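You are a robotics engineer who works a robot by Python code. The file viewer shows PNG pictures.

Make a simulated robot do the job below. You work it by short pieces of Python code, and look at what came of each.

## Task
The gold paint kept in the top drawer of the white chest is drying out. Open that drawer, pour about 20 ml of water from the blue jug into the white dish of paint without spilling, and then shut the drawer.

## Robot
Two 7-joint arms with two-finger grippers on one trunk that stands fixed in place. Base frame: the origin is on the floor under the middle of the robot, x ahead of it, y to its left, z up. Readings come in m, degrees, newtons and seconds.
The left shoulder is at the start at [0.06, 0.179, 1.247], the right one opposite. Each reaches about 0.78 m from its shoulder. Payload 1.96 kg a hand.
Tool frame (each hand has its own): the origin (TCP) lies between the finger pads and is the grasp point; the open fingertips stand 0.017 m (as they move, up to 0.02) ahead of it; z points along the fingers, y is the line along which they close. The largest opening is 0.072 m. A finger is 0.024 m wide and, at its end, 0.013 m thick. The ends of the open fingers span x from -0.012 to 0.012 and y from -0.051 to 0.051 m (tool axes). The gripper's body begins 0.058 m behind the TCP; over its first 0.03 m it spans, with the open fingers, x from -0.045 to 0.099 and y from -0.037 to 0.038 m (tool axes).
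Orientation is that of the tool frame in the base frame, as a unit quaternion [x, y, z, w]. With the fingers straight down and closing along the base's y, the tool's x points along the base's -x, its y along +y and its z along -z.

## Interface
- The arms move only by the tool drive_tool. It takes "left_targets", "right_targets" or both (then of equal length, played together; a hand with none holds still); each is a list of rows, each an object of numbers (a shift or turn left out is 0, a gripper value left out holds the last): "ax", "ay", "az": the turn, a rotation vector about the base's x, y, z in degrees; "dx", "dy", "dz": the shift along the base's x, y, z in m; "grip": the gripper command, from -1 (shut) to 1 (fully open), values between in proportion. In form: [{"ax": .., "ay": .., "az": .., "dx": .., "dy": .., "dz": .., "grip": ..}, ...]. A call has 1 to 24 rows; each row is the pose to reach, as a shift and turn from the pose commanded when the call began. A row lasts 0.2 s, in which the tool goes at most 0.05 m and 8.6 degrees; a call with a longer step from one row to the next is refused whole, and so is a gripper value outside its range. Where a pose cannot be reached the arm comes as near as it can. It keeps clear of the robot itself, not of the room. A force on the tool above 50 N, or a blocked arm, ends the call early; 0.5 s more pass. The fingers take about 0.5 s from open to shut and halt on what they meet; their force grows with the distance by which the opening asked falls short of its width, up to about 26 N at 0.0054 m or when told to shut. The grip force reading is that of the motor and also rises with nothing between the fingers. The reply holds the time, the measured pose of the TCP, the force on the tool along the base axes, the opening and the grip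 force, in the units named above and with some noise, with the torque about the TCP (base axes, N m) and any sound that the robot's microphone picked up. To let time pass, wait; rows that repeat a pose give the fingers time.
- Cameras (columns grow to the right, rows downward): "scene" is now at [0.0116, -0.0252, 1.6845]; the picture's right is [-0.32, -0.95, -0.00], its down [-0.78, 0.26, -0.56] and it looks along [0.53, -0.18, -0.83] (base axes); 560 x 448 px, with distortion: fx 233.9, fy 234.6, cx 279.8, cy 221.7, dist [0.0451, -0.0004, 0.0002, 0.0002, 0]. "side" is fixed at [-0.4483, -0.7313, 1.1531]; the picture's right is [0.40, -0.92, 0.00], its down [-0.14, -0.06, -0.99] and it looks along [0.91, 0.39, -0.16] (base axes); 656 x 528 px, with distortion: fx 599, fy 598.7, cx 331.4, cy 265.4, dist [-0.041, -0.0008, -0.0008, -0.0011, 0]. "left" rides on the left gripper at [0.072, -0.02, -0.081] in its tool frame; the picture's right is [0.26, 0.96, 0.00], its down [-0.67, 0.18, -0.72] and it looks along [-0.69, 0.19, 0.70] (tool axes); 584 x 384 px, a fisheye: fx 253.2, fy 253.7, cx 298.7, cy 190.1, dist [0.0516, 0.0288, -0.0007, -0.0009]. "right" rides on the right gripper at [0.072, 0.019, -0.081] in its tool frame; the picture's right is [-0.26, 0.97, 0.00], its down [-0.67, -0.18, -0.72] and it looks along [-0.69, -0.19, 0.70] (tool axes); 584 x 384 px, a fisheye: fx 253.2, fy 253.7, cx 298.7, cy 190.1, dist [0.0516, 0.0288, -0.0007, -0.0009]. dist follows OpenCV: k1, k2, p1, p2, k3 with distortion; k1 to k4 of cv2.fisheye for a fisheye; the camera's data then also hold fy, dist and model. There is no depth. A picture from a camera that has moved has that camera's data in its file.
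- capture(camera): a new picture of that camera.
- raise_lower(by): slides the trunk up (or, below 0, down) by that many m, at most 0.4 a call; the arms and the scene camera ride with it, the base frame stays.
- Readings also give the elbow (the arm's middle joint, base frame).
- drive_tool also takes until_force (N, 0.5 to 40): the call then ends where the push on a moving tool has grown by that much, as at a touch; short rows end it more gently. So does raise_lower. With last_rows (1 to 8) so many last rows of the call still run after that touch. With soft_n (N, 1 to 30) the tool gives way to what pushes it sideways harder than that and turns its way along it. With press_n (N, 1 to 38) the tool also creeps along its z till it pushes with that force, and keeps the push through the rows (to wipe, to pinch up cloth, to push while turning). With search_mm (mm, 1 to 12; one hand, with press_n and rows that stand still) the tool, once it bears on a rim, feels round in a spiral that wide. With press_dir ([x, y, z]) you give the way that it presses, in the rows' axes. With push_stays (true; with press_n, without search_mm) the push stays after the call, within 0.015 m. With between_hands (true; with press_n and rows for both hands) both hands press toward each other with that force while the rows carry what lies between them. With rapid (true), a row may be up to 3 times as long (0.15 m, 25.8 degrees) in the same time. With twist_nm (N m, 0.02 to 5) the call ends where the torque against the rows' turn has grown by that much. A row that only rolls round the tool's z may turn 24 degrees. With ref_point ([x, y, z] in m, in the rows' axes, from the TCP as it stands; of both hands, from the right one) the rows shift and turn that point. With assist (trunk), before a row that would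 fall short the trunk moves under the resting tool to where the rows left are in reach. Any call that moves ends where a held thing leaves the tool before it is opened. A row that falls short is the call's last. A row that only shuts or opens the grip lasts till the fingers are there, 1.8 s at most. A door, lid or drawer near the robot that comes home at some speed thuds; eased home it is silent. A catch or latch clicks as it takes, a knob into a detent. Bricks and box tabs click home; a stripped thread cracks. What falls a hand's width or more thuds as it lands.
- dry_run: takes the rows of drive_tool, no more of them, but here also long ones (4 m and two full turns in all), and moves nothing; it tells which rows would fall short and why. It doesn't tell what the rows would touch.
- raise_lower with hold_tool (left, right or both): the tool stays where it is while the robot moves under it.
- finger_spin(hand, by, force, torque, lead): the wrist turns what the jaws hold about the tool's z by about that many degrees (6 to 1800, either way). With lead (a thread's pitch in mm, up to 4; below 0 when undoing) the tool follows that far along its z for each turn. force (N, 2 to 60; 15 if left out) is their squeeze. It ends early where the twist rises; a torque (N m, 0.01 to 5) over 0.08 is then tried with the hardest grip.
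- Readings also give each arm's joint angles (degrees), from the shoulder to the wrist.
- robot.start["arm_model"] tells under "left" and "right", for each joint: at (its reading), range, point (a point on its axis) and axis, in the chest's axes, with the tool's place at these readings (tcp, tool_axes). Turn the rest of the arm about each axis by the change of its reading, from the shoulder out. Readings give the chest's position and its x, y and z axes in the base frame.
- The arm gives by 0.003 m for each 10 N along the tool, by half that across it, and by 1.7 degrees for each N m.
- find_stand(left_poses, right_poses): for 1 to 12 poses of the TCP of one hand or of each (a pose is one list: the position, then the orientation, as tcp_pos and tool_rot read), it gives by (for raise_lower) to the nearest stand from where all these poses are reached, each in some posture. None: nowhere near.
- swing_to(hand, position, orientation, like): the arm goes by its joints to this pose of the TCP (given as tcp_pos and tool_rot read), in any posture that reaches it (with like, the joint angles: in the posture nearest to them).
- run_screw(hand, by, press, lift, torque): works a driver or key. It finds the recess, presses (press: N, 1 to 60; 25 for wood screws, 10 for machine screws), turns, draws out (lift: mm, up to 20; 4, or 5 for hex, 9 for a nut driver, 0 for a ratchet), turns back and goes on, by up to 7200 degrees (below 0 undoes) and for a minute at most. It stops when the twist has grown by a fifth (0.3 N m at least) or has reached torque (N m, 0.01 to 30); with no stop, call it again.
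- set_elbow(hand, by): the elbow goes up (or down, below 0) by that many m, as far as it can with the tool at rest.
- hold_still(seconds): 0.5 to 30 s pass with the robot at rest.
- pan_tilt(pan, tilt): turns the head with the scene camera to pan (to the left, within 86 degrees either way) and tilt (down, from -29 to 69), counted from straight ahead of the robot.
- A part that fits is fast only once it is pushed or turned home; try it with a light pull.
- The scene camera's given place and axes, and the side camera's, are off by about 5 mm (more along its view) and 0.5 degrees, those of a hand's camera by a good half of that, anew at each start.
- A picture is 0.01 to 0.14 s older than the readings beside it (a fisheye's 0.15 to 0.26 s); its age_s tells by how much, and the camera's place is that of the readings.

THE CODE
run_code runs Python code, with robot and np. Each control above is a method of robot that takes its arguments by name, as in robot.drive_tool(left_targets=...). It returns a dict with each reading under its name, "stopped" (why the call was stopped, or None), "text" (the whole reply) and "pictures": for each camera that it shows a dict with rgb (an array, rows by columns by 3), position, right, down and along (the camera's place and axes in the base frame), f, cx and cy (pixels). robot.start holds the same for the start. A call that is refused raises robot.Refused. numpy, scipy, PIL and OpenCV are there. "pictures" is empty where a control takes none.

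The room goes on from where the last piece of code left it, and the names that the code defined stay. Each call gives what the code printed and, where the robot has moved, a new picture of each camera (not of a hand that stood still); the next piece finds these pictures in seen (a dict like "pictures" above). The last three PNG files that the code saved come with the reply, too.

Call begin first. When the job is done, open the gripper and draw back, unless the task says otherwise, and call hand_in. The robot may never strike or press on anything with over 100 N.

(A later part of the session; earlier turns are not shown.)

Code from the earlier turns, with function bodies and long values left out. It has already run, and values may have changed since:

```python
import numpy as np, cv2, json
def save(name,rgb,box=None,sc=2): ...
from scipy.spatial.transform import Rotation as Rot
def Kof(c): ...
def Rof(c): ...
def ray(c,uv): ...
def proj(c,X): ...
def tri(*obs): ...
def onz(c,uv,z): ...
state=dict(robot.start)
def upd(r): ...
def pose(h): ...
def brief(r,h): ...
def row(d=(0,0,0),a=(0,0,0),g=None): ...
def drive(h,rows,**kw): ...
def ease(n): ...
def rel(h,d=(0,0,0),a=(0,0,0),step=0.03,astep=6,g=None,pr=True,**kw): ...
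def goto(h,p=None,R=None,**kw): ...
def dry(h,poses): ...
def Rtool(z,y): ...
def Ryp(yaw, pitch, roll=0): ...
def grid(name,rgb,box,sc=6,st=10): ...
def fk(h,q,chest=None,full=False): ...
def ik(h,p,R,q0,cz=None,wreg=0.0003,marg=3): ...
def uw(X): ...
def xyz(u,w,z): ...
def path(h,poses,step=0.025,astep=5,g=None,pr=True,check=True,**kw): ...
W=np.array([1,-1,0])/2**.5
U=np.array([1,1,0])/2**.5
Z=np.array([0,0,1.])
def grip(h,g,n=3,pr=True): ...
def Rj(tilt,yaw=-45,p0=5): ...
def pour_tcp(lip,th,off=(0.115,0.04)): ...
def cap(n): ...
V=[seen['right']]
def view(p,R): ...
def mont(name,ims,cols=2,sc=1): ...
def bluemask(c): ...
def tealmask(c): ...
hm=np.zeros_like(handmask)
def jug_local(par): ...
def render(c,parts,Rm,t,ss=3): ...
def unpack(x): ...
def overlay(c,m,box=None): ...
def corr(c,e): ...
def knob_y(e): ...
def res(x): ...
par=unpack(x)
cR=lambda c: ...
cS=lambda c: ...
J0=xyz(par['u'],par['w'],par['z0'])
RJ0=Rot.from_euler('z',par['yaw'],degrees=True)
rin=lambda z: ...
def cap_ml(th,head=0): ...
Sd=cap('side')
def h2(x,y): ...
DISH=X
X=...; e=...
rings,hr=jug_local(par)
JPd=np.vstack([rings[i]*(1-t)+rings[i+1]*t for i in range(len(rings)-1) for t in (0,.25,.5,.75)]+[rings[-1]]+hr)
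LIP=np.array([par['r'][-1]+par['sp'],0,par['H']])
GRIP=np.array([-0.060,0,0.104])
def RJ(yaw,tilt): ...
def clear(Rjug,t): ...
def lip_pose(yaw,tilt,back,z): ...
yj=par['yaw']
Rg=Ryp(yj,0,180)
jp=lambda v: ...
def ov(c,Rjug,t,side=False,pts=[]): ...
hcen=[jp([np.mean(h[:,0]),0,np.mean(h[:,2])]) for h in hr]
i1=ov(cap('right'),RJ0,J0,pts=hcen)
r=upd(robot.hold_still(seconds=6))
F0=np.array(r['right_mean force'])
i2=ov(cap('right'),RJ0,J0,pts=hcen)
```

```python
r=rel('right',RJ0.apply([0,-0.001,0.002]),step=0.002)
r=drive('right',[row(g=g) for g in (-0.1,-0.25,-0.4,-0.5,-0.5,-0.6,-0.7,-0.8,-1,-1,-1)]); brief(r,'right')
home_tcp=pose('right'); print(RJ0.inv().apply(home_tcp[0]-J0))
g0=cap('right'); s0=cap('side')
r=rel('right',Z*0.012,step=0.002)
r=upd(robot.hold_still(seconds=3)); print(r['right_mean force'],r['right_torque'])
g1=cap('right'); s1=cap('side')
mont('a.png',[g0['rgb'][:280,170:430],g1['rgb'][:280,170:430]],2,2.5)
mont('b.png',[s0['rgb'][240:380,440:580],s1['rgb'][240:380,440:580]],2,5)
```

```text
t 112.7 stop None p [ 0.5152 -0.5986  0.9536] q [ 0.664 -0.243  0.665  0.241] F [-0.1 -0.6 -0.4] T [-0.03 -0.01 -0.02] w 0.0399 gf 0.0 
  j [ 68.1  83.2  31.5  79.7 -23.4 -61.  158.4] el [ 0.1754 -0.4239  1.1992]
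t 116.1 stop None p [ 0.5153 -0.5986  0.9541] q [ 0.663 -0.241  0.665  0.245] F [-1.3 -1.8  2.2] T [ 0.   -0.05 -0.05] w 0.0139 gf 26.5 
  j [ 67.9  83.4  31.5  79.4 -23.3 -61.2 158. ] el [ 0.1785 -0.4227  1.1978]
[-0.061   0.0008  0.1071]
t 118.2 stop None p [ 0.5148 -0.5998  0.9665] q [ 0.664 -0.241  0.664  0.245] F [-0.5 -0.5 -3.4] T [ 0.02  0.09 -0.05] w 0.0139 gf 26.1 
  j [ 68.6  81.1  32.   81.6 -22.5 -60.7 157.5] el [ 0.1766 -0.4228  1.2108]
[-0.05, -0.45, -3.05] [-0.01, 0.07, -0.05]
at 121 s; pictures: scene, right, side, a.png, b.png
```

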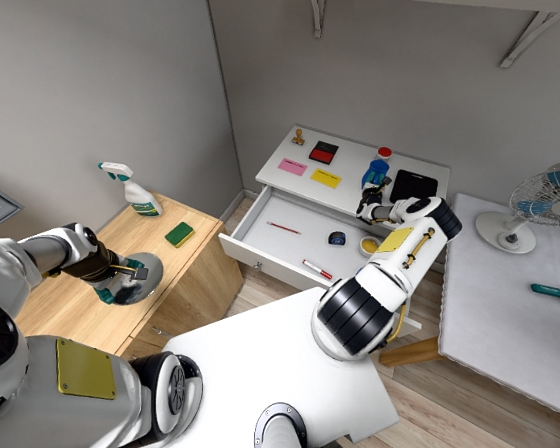

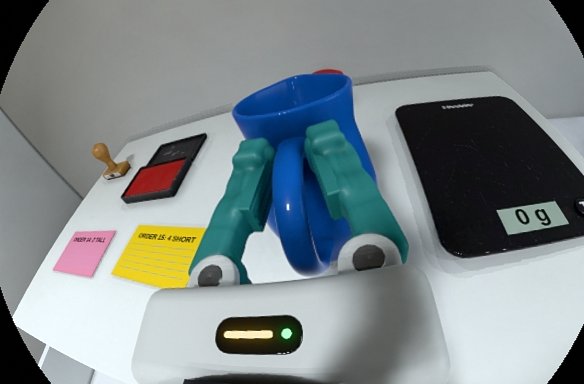

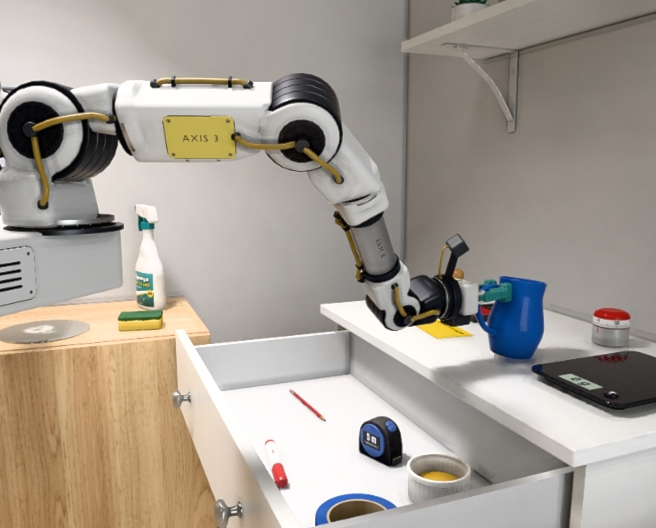

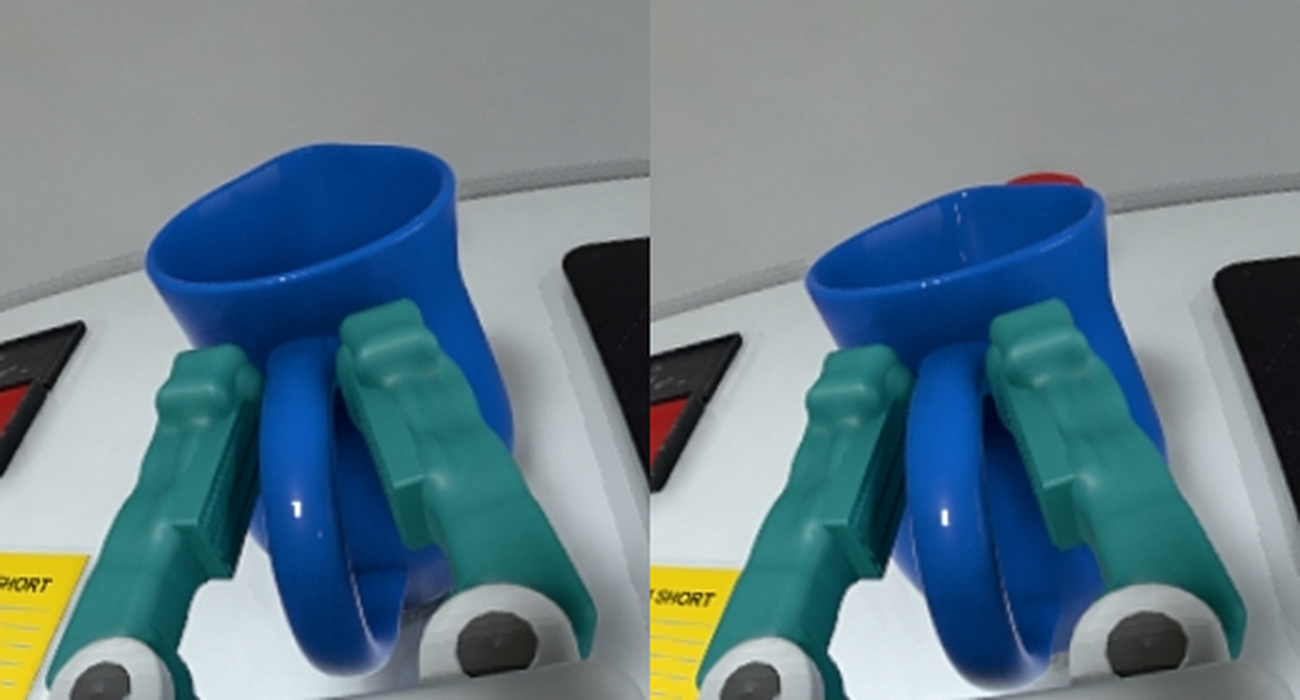

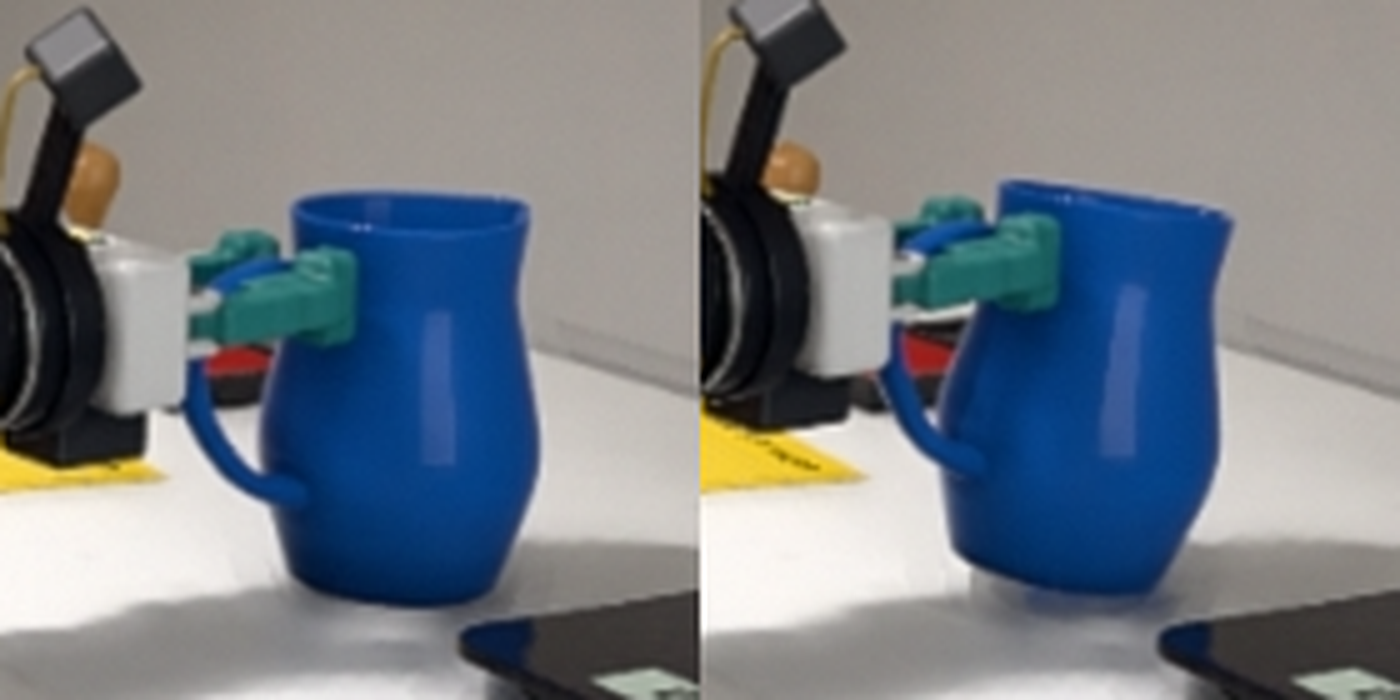

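```python
p,R=pose('right')
r=rel('right',home_tcp[0]-p,step=0.0015,until_force=12)
r=upd(robot.hold_still(seconds=1)); print(r['right_mean force'],r['right_torque'])
s2=cap('side'); g2=cap('right')
mont('b.png',[s0['rgb'][240:380,440:580],s2['rgb'][240:380,440:580]],2,5)
```

```text
t 123.6 stop None p [ 0.5158 -0.5963  0.9544] q [ 0.663 -0.241  0.666  0.244] F [-1.3  1.7  1.4] T [-0.01 -0.08  0.04] w 0.0139 gf 25.9 
  j [ 67.9  83.4  31.6  79.5 -23.4 -61.3 158. ] el [ 0.1783 -0.4242  1.1974]
[-1.13, 1.47, 2.19] [-0.03, -0.05, 0.03]
at 125 s; pictures: scene, right, side, b.png
```

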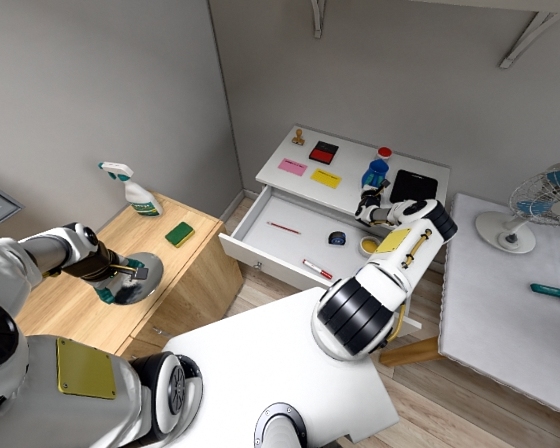

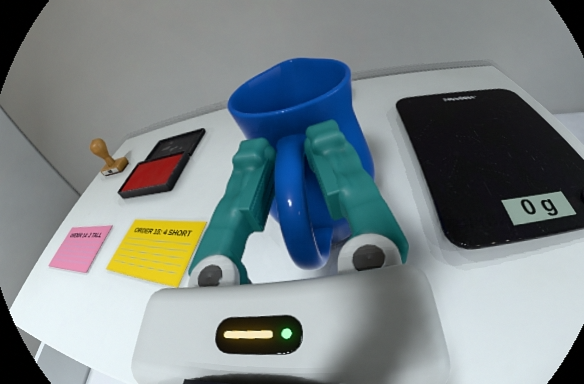

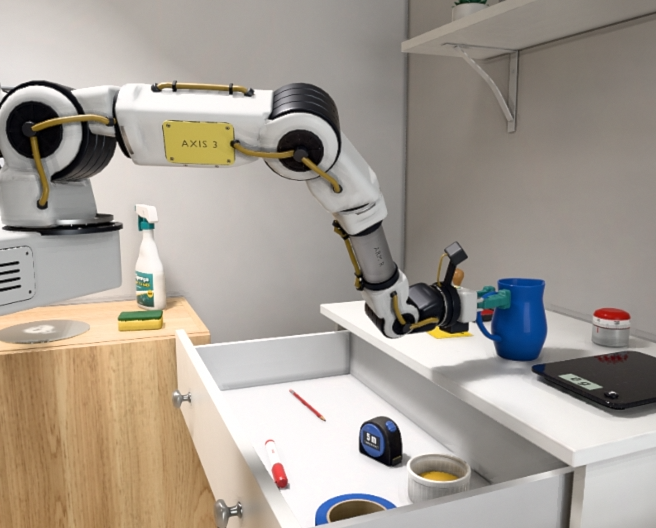

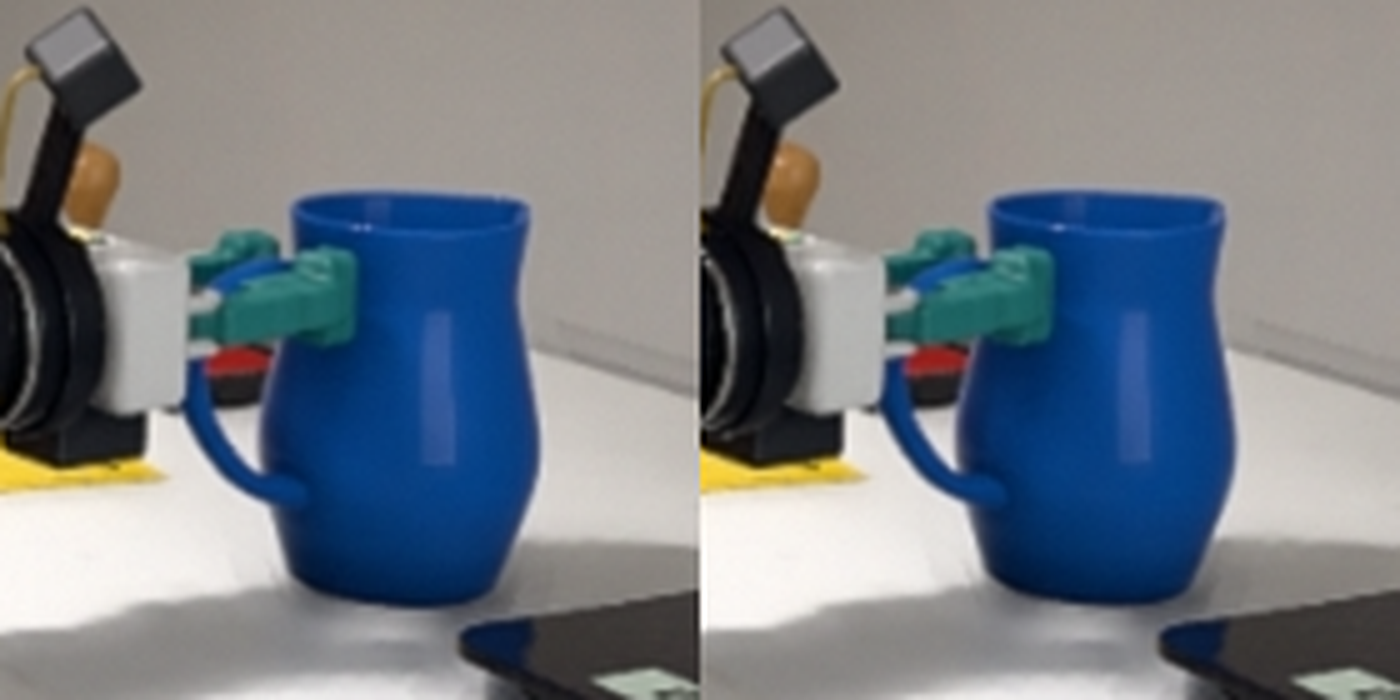

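```python
r=drive('right',[row(g=g) for g in (-0.7,-0.5,-0.3,-0.1,0.1,0.1)]); brief(r,'right')
r=rel('right',RJ0.apply([-0.04,0,0]),step=0.01)
par['H']+=0.001; rings,hr=jug_local(par); LIP=np.array([par['r'][-1]+par['sp'],0,par['H']])
def handocc(c):
    t=cv2.dilate(cv2.morphologyEx(tealmask(c),cv2.MORPH_OPEN,np.ones((3,3))),np.ones((7,7))); return t|hm
def fitjug(cams,Rjug,t,free=(0,1,2,3,4,5),it=6,center=np.array([0,0,0.07])):
    O=[]
    for c,kind in cams:
        m=bluemask(c); cc={'right':cR,'side':cS}.get(kind,lambda c:c)(c)
        m0=render(cc,(rings,hr),Rjug.as_matrix(),t)>.5
        band=cv2.dilate(m0.astype(np.uint8),np.ones((25,25)))>0
        if kind=='right': ok=band&(handocc(c)==0)
        else:
            a=c['rgb'].astype(int); occ=cv2.dilate(tealmask(c),np.ones((3,3)))>0
            mb=render(cc,(rings,),Rjug.as_matrix(),t)>.5; mh=cv2.dilate((render(cc,(hr,),Rjug.as_matrix(),t)>.5).astype(np.uint8),np.ones((9,9)))>0
            ok=band&~occ&~mh
        er=cv2.erode(m0.astype(np.uint8),np.ones((21,21)))>0
        O.append((cc,cv2.GaussianBlur(m.astype(float),(0,0),1.5),ok&~er))
    free=list(free); sc=np.array([.0007]*3+[.008]*3)
    def mk(y):
        z=np.zeros(6);z[free]=y*sc[free]; Rn=Rjug*Rot.from_rotvec(z[3:]); return Rn,t+Rjug.apply(center)-Rn.apply(center)+z[:3]
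    def f(y):
        Rn,tn=mk(y); return np.concatenate([(cv2.GaussianBlur(render(cc,(rings,hr),Rn.as_matrix(),tn),(0,0),1.5)-m)[ok] for cc,m,ok in O])
    y=np.zeros(len(free))
    for i in range(it):
        r0=f(y);Jm=np.array([(f(y+e)-f(y-e))/2 for e in np.eye(len(y))]).T; y=y-np.linalg.solve(Jm.T@Jm+0.05*np.eye(len(y)),Jm.T@r0)
    Rn,tn=mk(y); return Rn,tn,f(y)@f(y)
robot.hold_still(seconds=0.5); g,sd=cap('right'),cap('side')
Rn,tn,e=fitjug([(g,'right'),(sd,'side')],RJ0,J0,free=(0,1,5)); print(Rn.as_euler('ZYX',degrees=True),uw(tn),uw(J0),e)
RJ1,J1=Rn,tn
hc=np.array([[h[:,0].mean(),h[:,2].mean()] for h in hr]); tg=np.gradient(hc,axis=0)
print(np.c_[hc,np.degrees(np.arctan2(-tg[:,0],-tg[:,1]))])
save('a.png',ov(g,RJ1,J1),(170,0,430,280),3)
```

```text
t 127.2 stop None p [ 0.5151 -0.5986  0.9538] q [ 0.665 -0.241  0.664  0.243] F [-0.2  0.3  0.3] T [ 0.02  0.02 -0.02] w 0.0392 gf 0.0 
  j [ 68.   83.4  31.6  79.5 -23.3 -60.9 158. ] el [ 0.1797 -0.4217  1.1969]
t 128.9 stop None p [ 0.4844 -0.5726  0.9534] q [ 0.665 -0.241  0.664  0.243] F [ 0.  -0.3 -0.3] T [-0.03 -0.02  0.01] w 0.0392 gf 0.0 
  j [ 71.6  80.   31.   91.2 -23.7 -67.8 156.1] el [ 0.1608 -0.4306  1.2153]
[-40.8406   0.       0.    ] [-0.0535  0.8464  0.847 ] [-0.0543  0.8485  0.847 ] 106.07693447777507
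[[  -0.0315    0.1019  133.5173]
 [  -0.0366    0.1067  127.2011]
 [  -0.0423    0.1101  114.1862]
 [  -0.0483    0.112   101.7953]
 [  -0.0545    0.1126   90.362 ]
 [  -0.0607    0.1121   79.8373]
 [  -0.0667    0.1104   69.9203]
 [  -0.0723    0.1078   60.1826]
 [  -0.0773    0.1044   50.1378]
 [  -0.0815    0.1001   39.286 ]
 [  -0.0847    0.0953   27.1956]
 [  -0.0868    0.0899   13.69  ]
 [  -0.0875    0.084    -0.5384]
 [  -0.0867    0.0778  -13.1822]
 [  -0.0845    0.0715  -22.9046]
 [  -0.0813    0.0652  -30.353 ]
 [  -0.0773    0.0591  -36.374 ]
 [  -0.0726    0.0534  -41.6076]
 [  -0.0676    0.0482  -46.5829]
 [  -0.0624    0.0438  -51.8533]
 [  -0.0574    0.0402  -58.2064]
 [  -0.0527    0.0377  -67.1249]
 [  -0.0486    0.0365  -81.9828]
 [  -0.0453    0.0367 -109.826 ]
 [  -0.0431    0.0385 -128.928 ]]
at 129 s; pictures: scene, right, side, a.png
```

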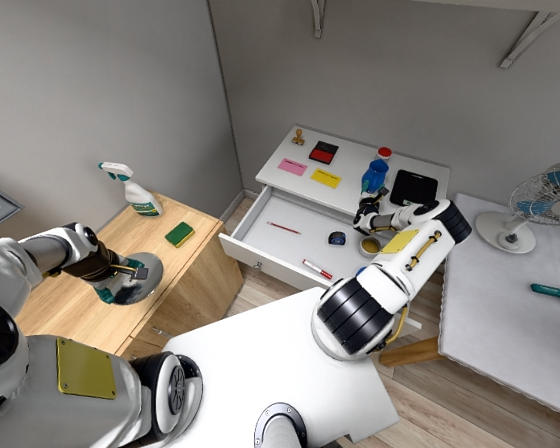

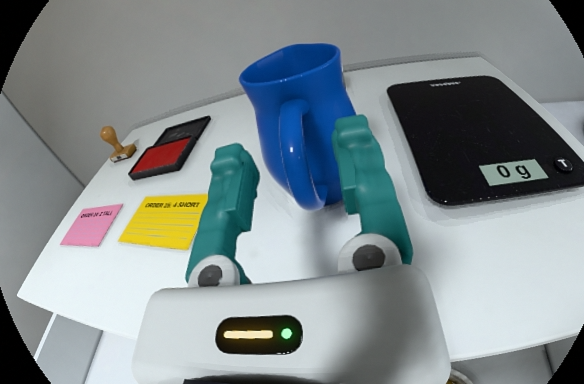

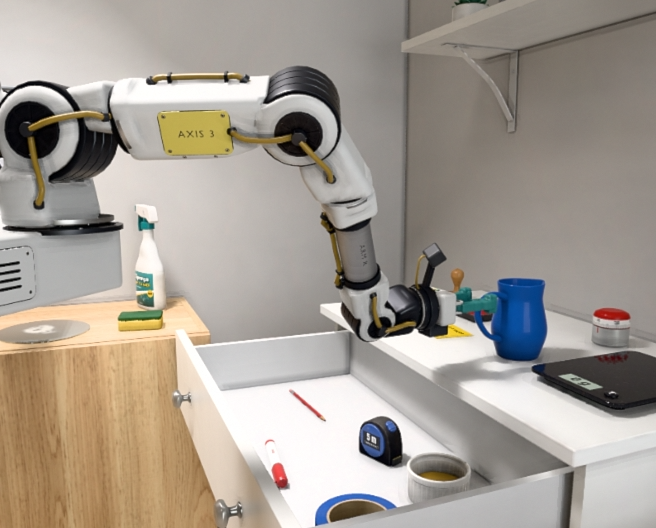

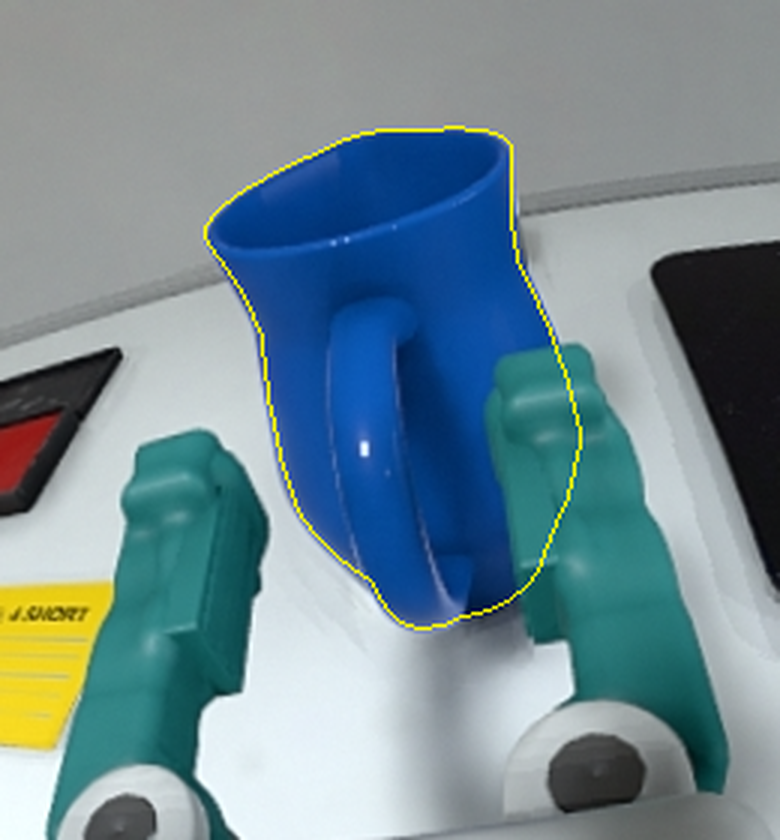

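```python
def grasp_pose(Rjug,t,pitch,cx,cz,back):
    n=np.array([-np.cos(np.radians(pitch)),0,np.sin(np.radians(pitch))])
    return t+Rjug.apply(np.array([cx,0,cz])+back*n),Rjug*Ryp(0,pitch,180)
pg,Rg=grasp_pose(RJ1,J1,22,-0.0857,0.0930,0.010)
r=path('right',[(pg-Rg.apply([0,0,0.02]),Rg)],step=0.01,astep=4)
r=goto('right',pg,Rg,step=0.005,until_force=2.5); print(RJ1.inv().apply(pose('right')[0]-J1))
def closej(): 
    r=drive('right',[row(g=g) for g in (-0.1,-0.25,-0.4,-0.5,-0.6,-0.7,-0.8,-1,-1,-1)]); brief(r,'right'); return r
def openj():
    r=drive('right',[row(g=g) for g in (-0.7,-0.5,-0.3,-0.1,0.1,0.1)]); brief(r,'right'); return r
closej(); home_tcp=pose('right')
g0=cap('right'); s0=cap('side')
for i in range(2):
    r=rel('right',Z*0.004,step=0.001,pr=False)
    r=drive('right',[row()]*4); print(r['right_mean force'],r['right_torque'],r['right_tcp_pos'])
g1=cap('right'); s1=cap('side')
mont('a.png',[g0['rgb'][:280,170:430],g1['rgb'][:280,170:430]],2,2.5)
mont('b.png',[s0['rgb'][240:380,440:580],s1['rgb'][240:380,440:580]],2,5)
```

```text
t 131.1 stop None p [ 0.4747 -0.5608  0.9521] q [ 0.777 -0.288  0.524  0.193] F [ 0.3 -0.5 -0.3] T [-0.01  0.04  0.  ] w 0.0392 gf 0.1 
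  j [ 71.5  66.3  31.5 100.9  -4.8 -46.5 150.7] el [ 0.1598 -0.4181  1.2794]
  uw [-0.0609  0.7322  0.9521]
t 132.7 stop None p [ 0.4896 -0.5752  0.9433] q [ 0.777 -0.288  0.524  0.193] F [ 0.  -0.1  0.1] T [ 0.01 -0.01  0.  ] w 0.0392 gf 0.1 
  j [ 69.9  69.7  31.2  94.4  -5.1 -43.7 150.5] el [ 0.1685 -0.4201  1.2653]
[-0.0938 -0.0002  0.0963]
t 135.8 stop None p [ 0.4894 -0.5752  0.9436] q [ 0.778 -0.292  0.521  0.196] F [ 1.3 -0.7 -0.1] T [ 0.05  0.07 -0.01] w 0.0124 gf 23.9 
  j [ 69.6  69.3  31.1  94.6  -3.6 -43.7 149.8] el [ 0.168  -0.42    1.2639]
[0.65, -0.88, -2.46] [-0.01, 0.07, 0.0] [0.4892, -0.5747, 0.947]
[0.78, -0.77, -2.47] [0.03, 0.0, 0.0] [0.4893, -0.5748, 0.9507]
at 141 s; pictures: scene, right, side, a.png, b.png
```

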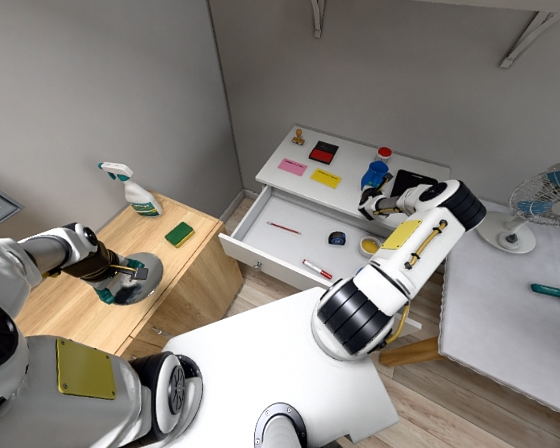

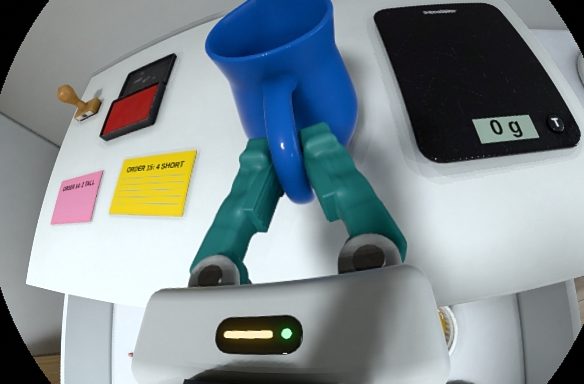

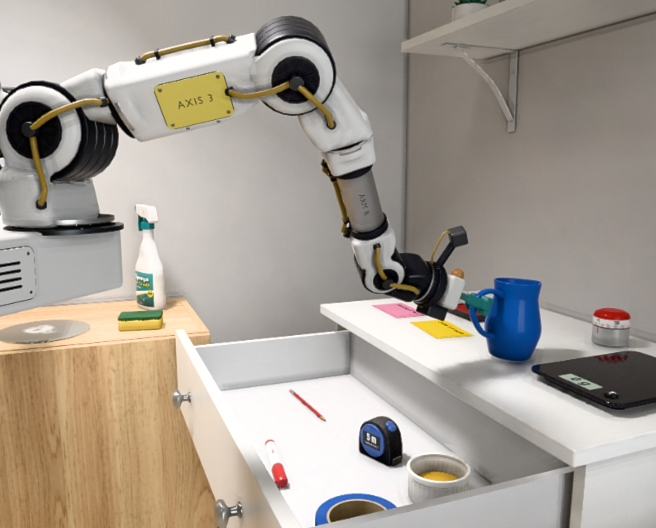

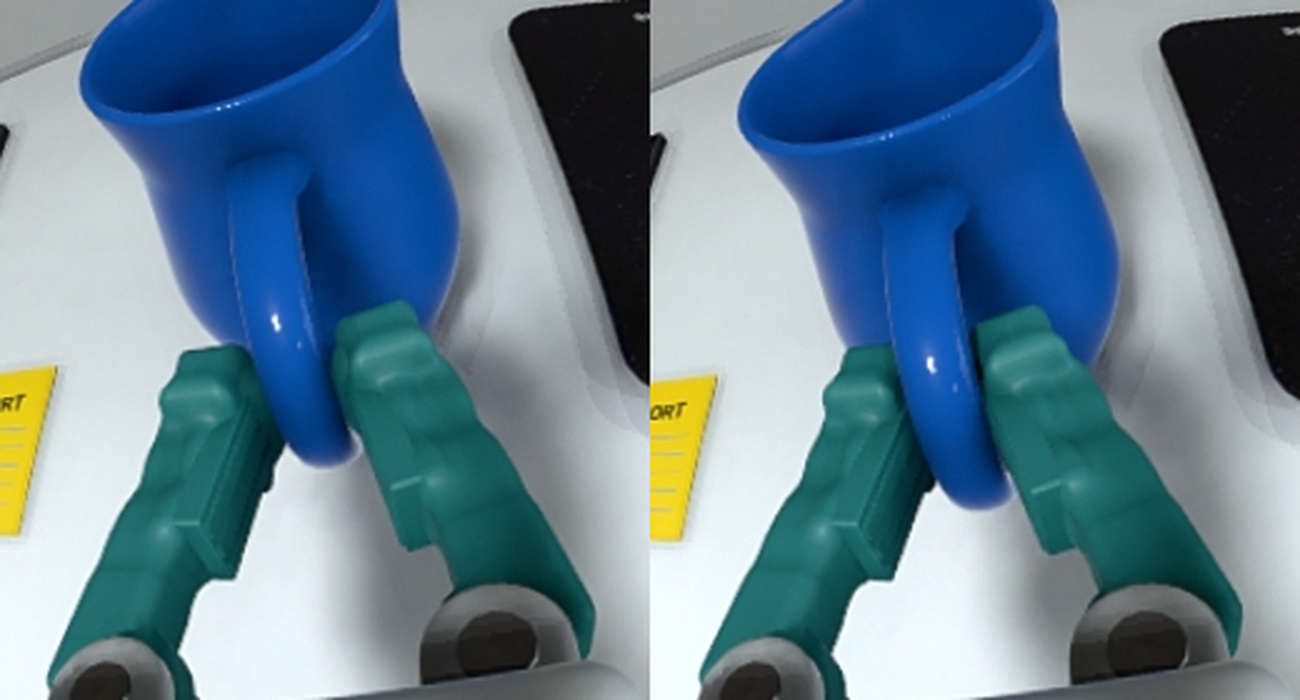

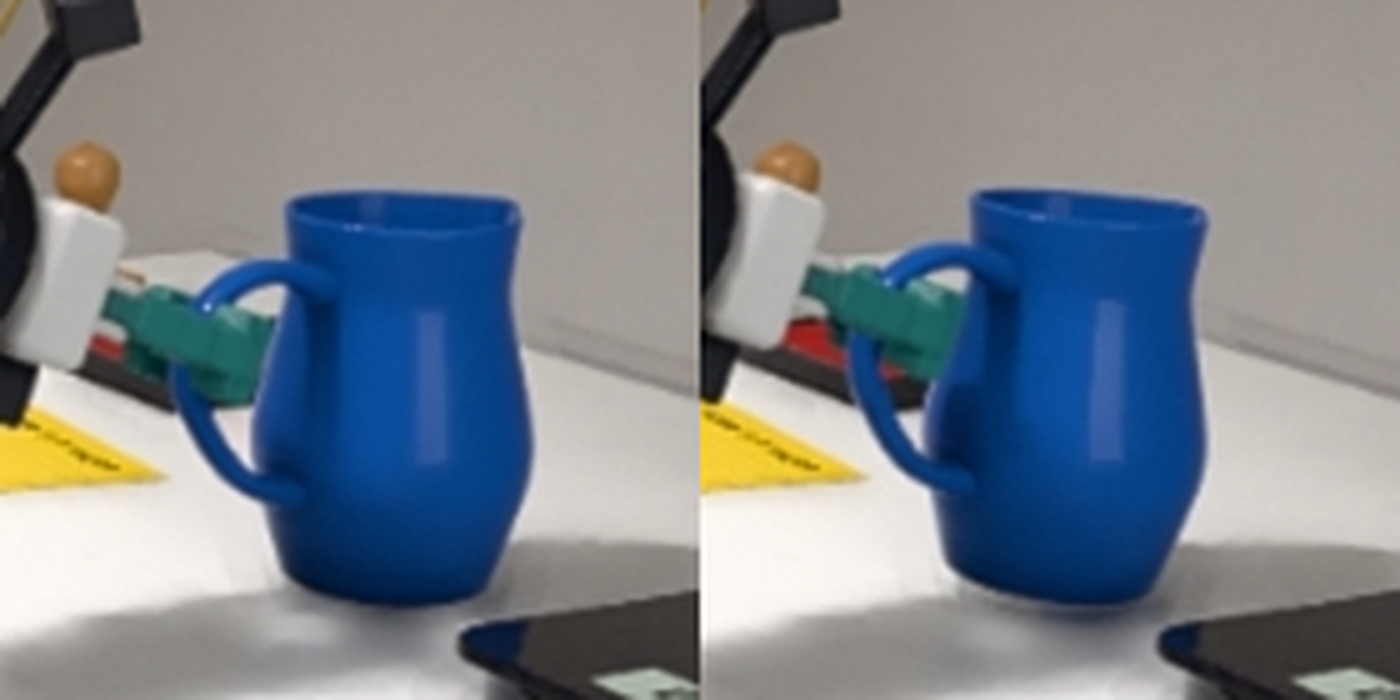

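```python
print(state['right_width'],state['right_finger_force'])
ptop=pose('right')
r=rel('right',home_tcp[0]-ptop[0],step=0.001,until_force=10)
r=drive('right',[row()]*4); print(r['right_mean force'],r['right_torque'])
g2=cap('right'); s2=cap('side')
for g,sd,tp in [(g0,s0,home_tcp),(g1,s1,ptop),(g2,s2,pose('right'))]:
    Rn,tn,e=fitjug([(g,'right'),(sd,'side')],RJ1,J1,it=8); print(Rn.as_euler('ZYX',degrees=True),uw(tn),e,'tcp in jug',Rn.inv().apply(tp[0]-tn))
mont('a.png',[g['rgb'][100:260,210:390] for g in (g0,g1,g2)],3,3)
```

```text
0.0061 9.6
t 142.8 stop None p [ 0.4886 -0.5745  0.9451] q [ 0.777 -0.292  0.522  0.197] F [-1.   0.  -0.5] T [-0.01 -0.01  0.02] w 0.0057 gf 9.0 
  j [ 69.8  69.4  31.3  94.8  -3.9 -43.9 149.8] el [ 0.1677 -0.4203  1.2647]
[-1.21, 1.03, 0.34] [-0.03, -0.02, -0.01]
[-40.9025   0.2653  -0.3545] [-0.0533  0.8457  0.8465] 76.8066385170614 tcp in jug [-0.0936 -0.0013  0.0967]
[-41.3714   4.4332  -0.4339] [-0.0547  0.8305  0.8494] 56.08122289851147 tcp in jug [-0.0859 -0.0015  0.095 ]
[-41.9972   0.9535  -0.4318] [-0.0532  0.835   0.8468] 61.37865253290586 tcp in jug [-0.0852 -0.0039  0.0969]
at 144 s; pictures: scene, right, side, a.png
```

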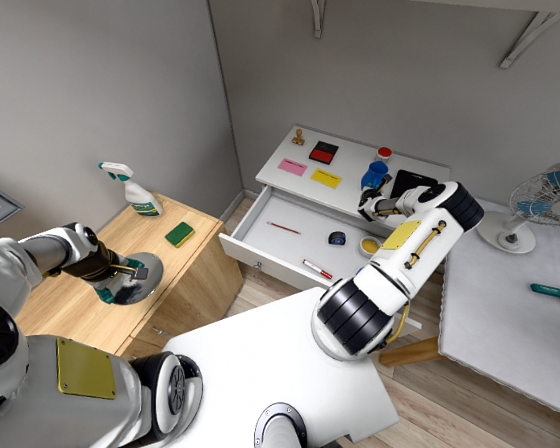

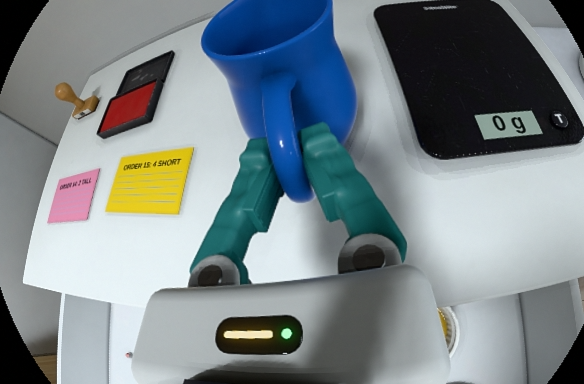

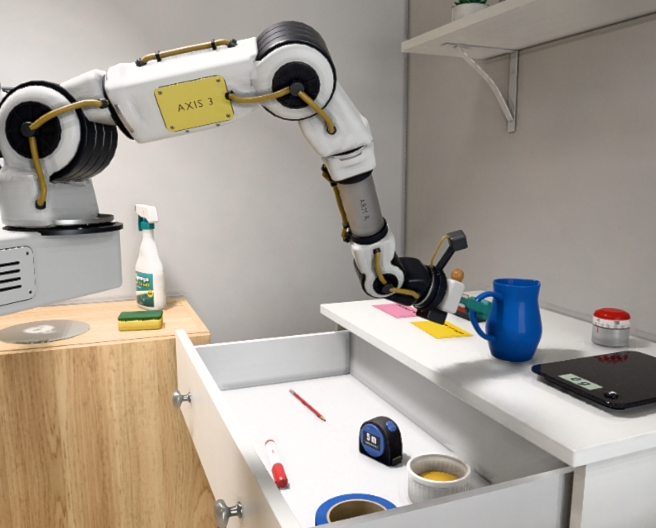

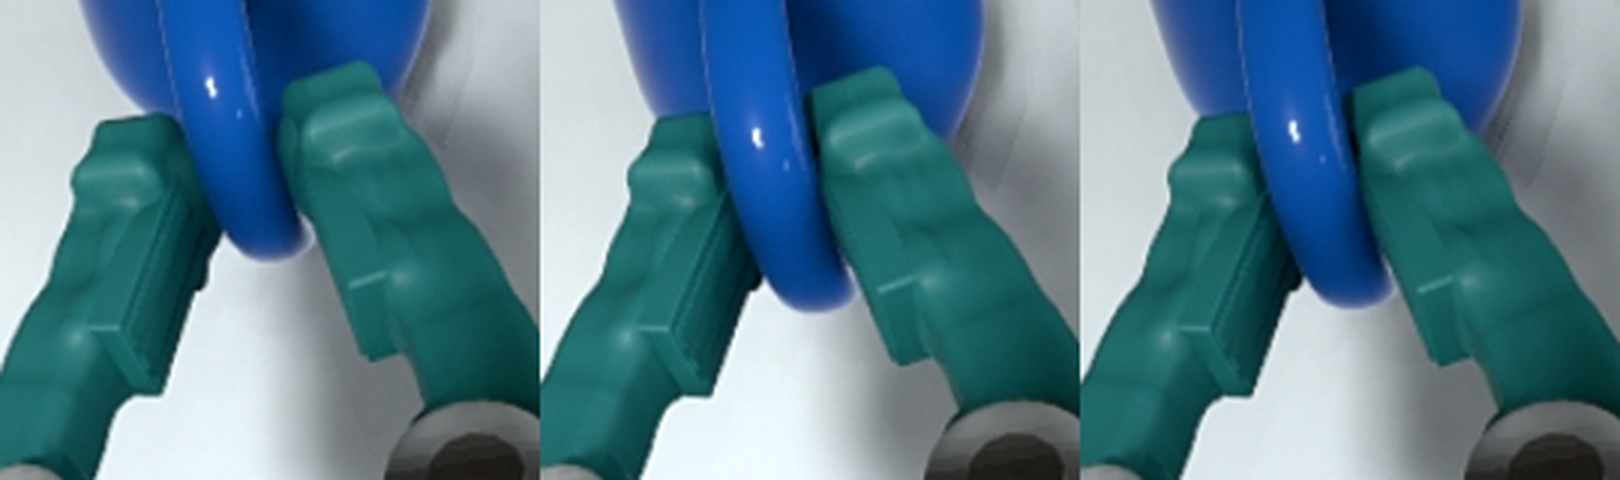

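```python
openj()
p,R=pose('right')
r=rel('right',R.apply([0,0,-0.035]),step=0.01)
robot.hold_still(seconds=0.5); g,sd=cap('right'),cap('side')
RJ1,J1,e=fitjug([(g,'right'),(sd,'side')],RJ(-41.5,0),xyz(-0.053,0.835,J0[2]),free=(0,1,5)); print(RJ1.as_euler('ZYX',degrees=True),uw(J1),e)
Rg=RJ1*Ryp(0,0,180); jp=lambda v:J1+RJ1.apply(v)
r=path('right',[(jp([-0.115,0,0.104]),Rg)],step=0.008,astep=3)
robot.hold_still(seconds=0.5); g,sd=cap('right'),cap('side')
RJ1,J1,e=fitjug([(g,'right'),(sd,'side')],RJ1,J1,free=(0,1,5)); print(RJ1.as_euler('ZYX',degrees=True),uw(J1),e)
r=goto('right',jp([-0.062,0,0.104]),Rg,step=0.008,until_force=2.5); print(RJ1.inv().apply(pose('right')[0]-J1))
r=grip('right',-0.35,3)
g=cap('right'); save('a.png',ov(g,RJ1,J1),(190,30,410,280),4)
```

```text
t 146.1 stop None p [ 0.489  -0.5745  0.9449] q [ 0.776 -0.292  0.523  0.196] F [-0.2  1.  -0.9] T [ 0.04 -0.03  0.  ] w 0.0393 gf 0.0 
  j [ 69.9  69.4  31.4  94.8  -4.1 -44.  149.9] el [ 0.1652 -0.4181  1.2658]
t 147.5 stop None p [ 0.4643 -0.554   0.9573] q [ 0.775 -0.292  0.525  0.195] F [-0.4  0.3 -0.1] T [0.01 0.   0.02] w 0.0393 gf 0.0 
  j [ 72.9  64.5  32.2 104.7  -4.  -48.3 150.1] el [ 0.1505 -0.4186  1.2856]
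[-40.6744   0.       0.    ] [-0.0539  0.8366  0.847 ] 88.04946407870972
t 150.0 stop None p [ 0.467  -0.5537  0.9511] q [ 0.664 -0.244  0.662  0.248] F [ 0.  -0.1  0.3] T [ 0.02  0.02 -0.02] w 0.0393 gf 0.0 
  j [ 72.5  78.8  29.9  97.1 -23.2 -72.5 155.1] el [ 0.1577 -0.4301  1.2207]
  uw [-0.0613  0.7217  0.9511]
[-39.2929   0.       0.    ] [-0.0527  0.8359  0.847 ] 98.70613135552644
t 153.1 stop None p [ 0.5041 -0.5896  0.9517] q [ 0.664 -0.247  0.662  0.245] F [ 0.7 -0.2  0.1] T [0.01 0.   0.  ] w 0.0393 gf 0.0 
  j [ 68.8  82.4  31.2  83.1 -22.5 -63.4 157.4] el [ 0.1788 -0.4241  1.2022]
[-0.063  -0.0015  0.1047]
t 154.3 stop None p [ 0.5059 -0.5903  0.9498] q [ 0.661 -0.247  0.665  0.245] F [-0.7 -0.1  0. ] T [ 0.05 -0.04 -0.02] w 0.0232 gf 0.1 
  j [ 68.7  82.8  31.2  82.8 -22.7 -63.8 157.6] el [ 0.1765 -0.4267  1.2026]
at 154 s; pictures: scene, right, side, a.png
```

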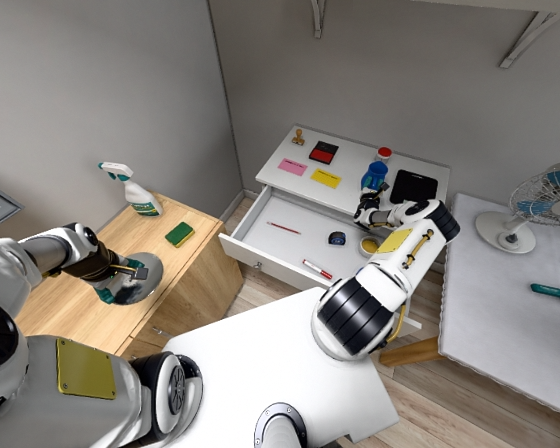

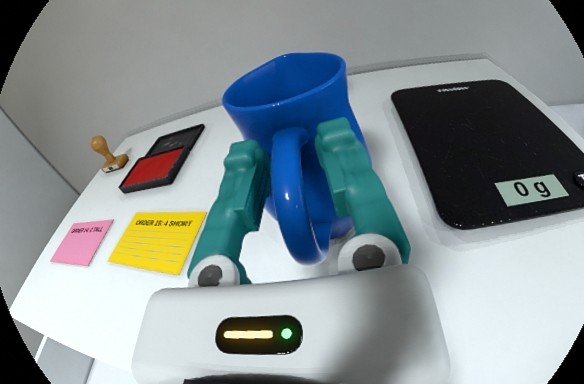

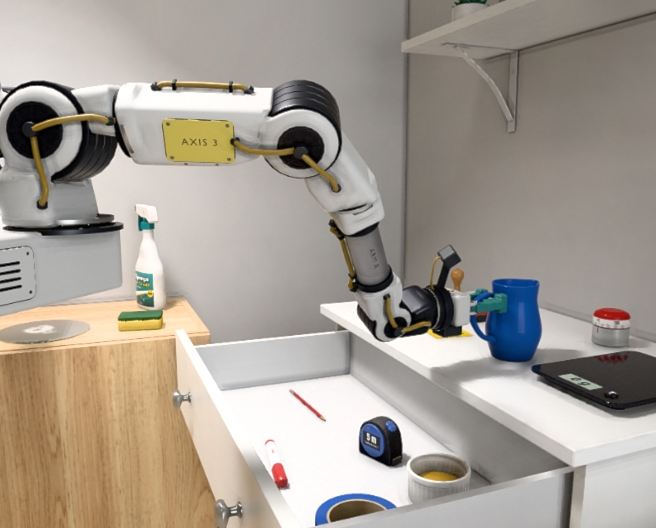

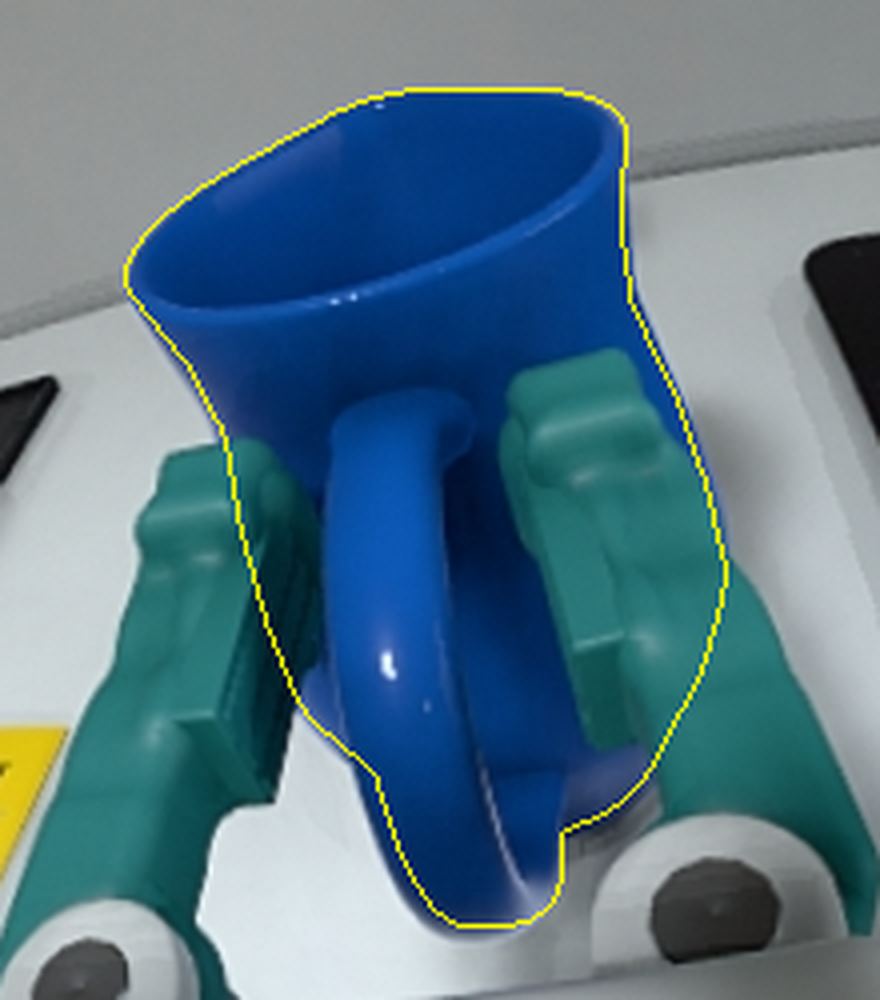

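```python
r=rel('right',RJ1.apply([0,0.0018,0]),step=0.002,pr=False)
fw=RJ1.apply([1,0,0])
for i in range(7):
    d=fw*(0.003 if i<2 else 0.0015)
    r=drive('right',[row(d*.5)]+[row(d)]*6); F=RJ1.inv().apply(r['right_mean force'])
    print(i,RJ1.inv().apply(pose('right')[0]-J1),F)
    if F[0]<-0.8: break
g=cap('right'); save('a.png',ov(g,RJ1,J1),(190,30,410,280),4); save('b.png',cap('side')['rgb'],(440,260,560,370),8)
```

```text
0 [-0.0582  0.0017  0.1044] [-0.0366 -0.0816 -0.11  ]
1 [-0.0553  0.0014  0.1048] [ 0.1407 -0.1562 -0.11  ]
2 [-0.055   0.0014  0.1032] [ 0.1027 -0.2519 -0.24  ]
3 [-0.0535  0.0009  0.1034] [-0.0535 -0.1084  0.3   ]
4 [-0.0535  0.0012  0.1048] [-1.683  -0.7698  0.09  ]
at 162 s; pictures: scene, right, side, a.png, b.png
```

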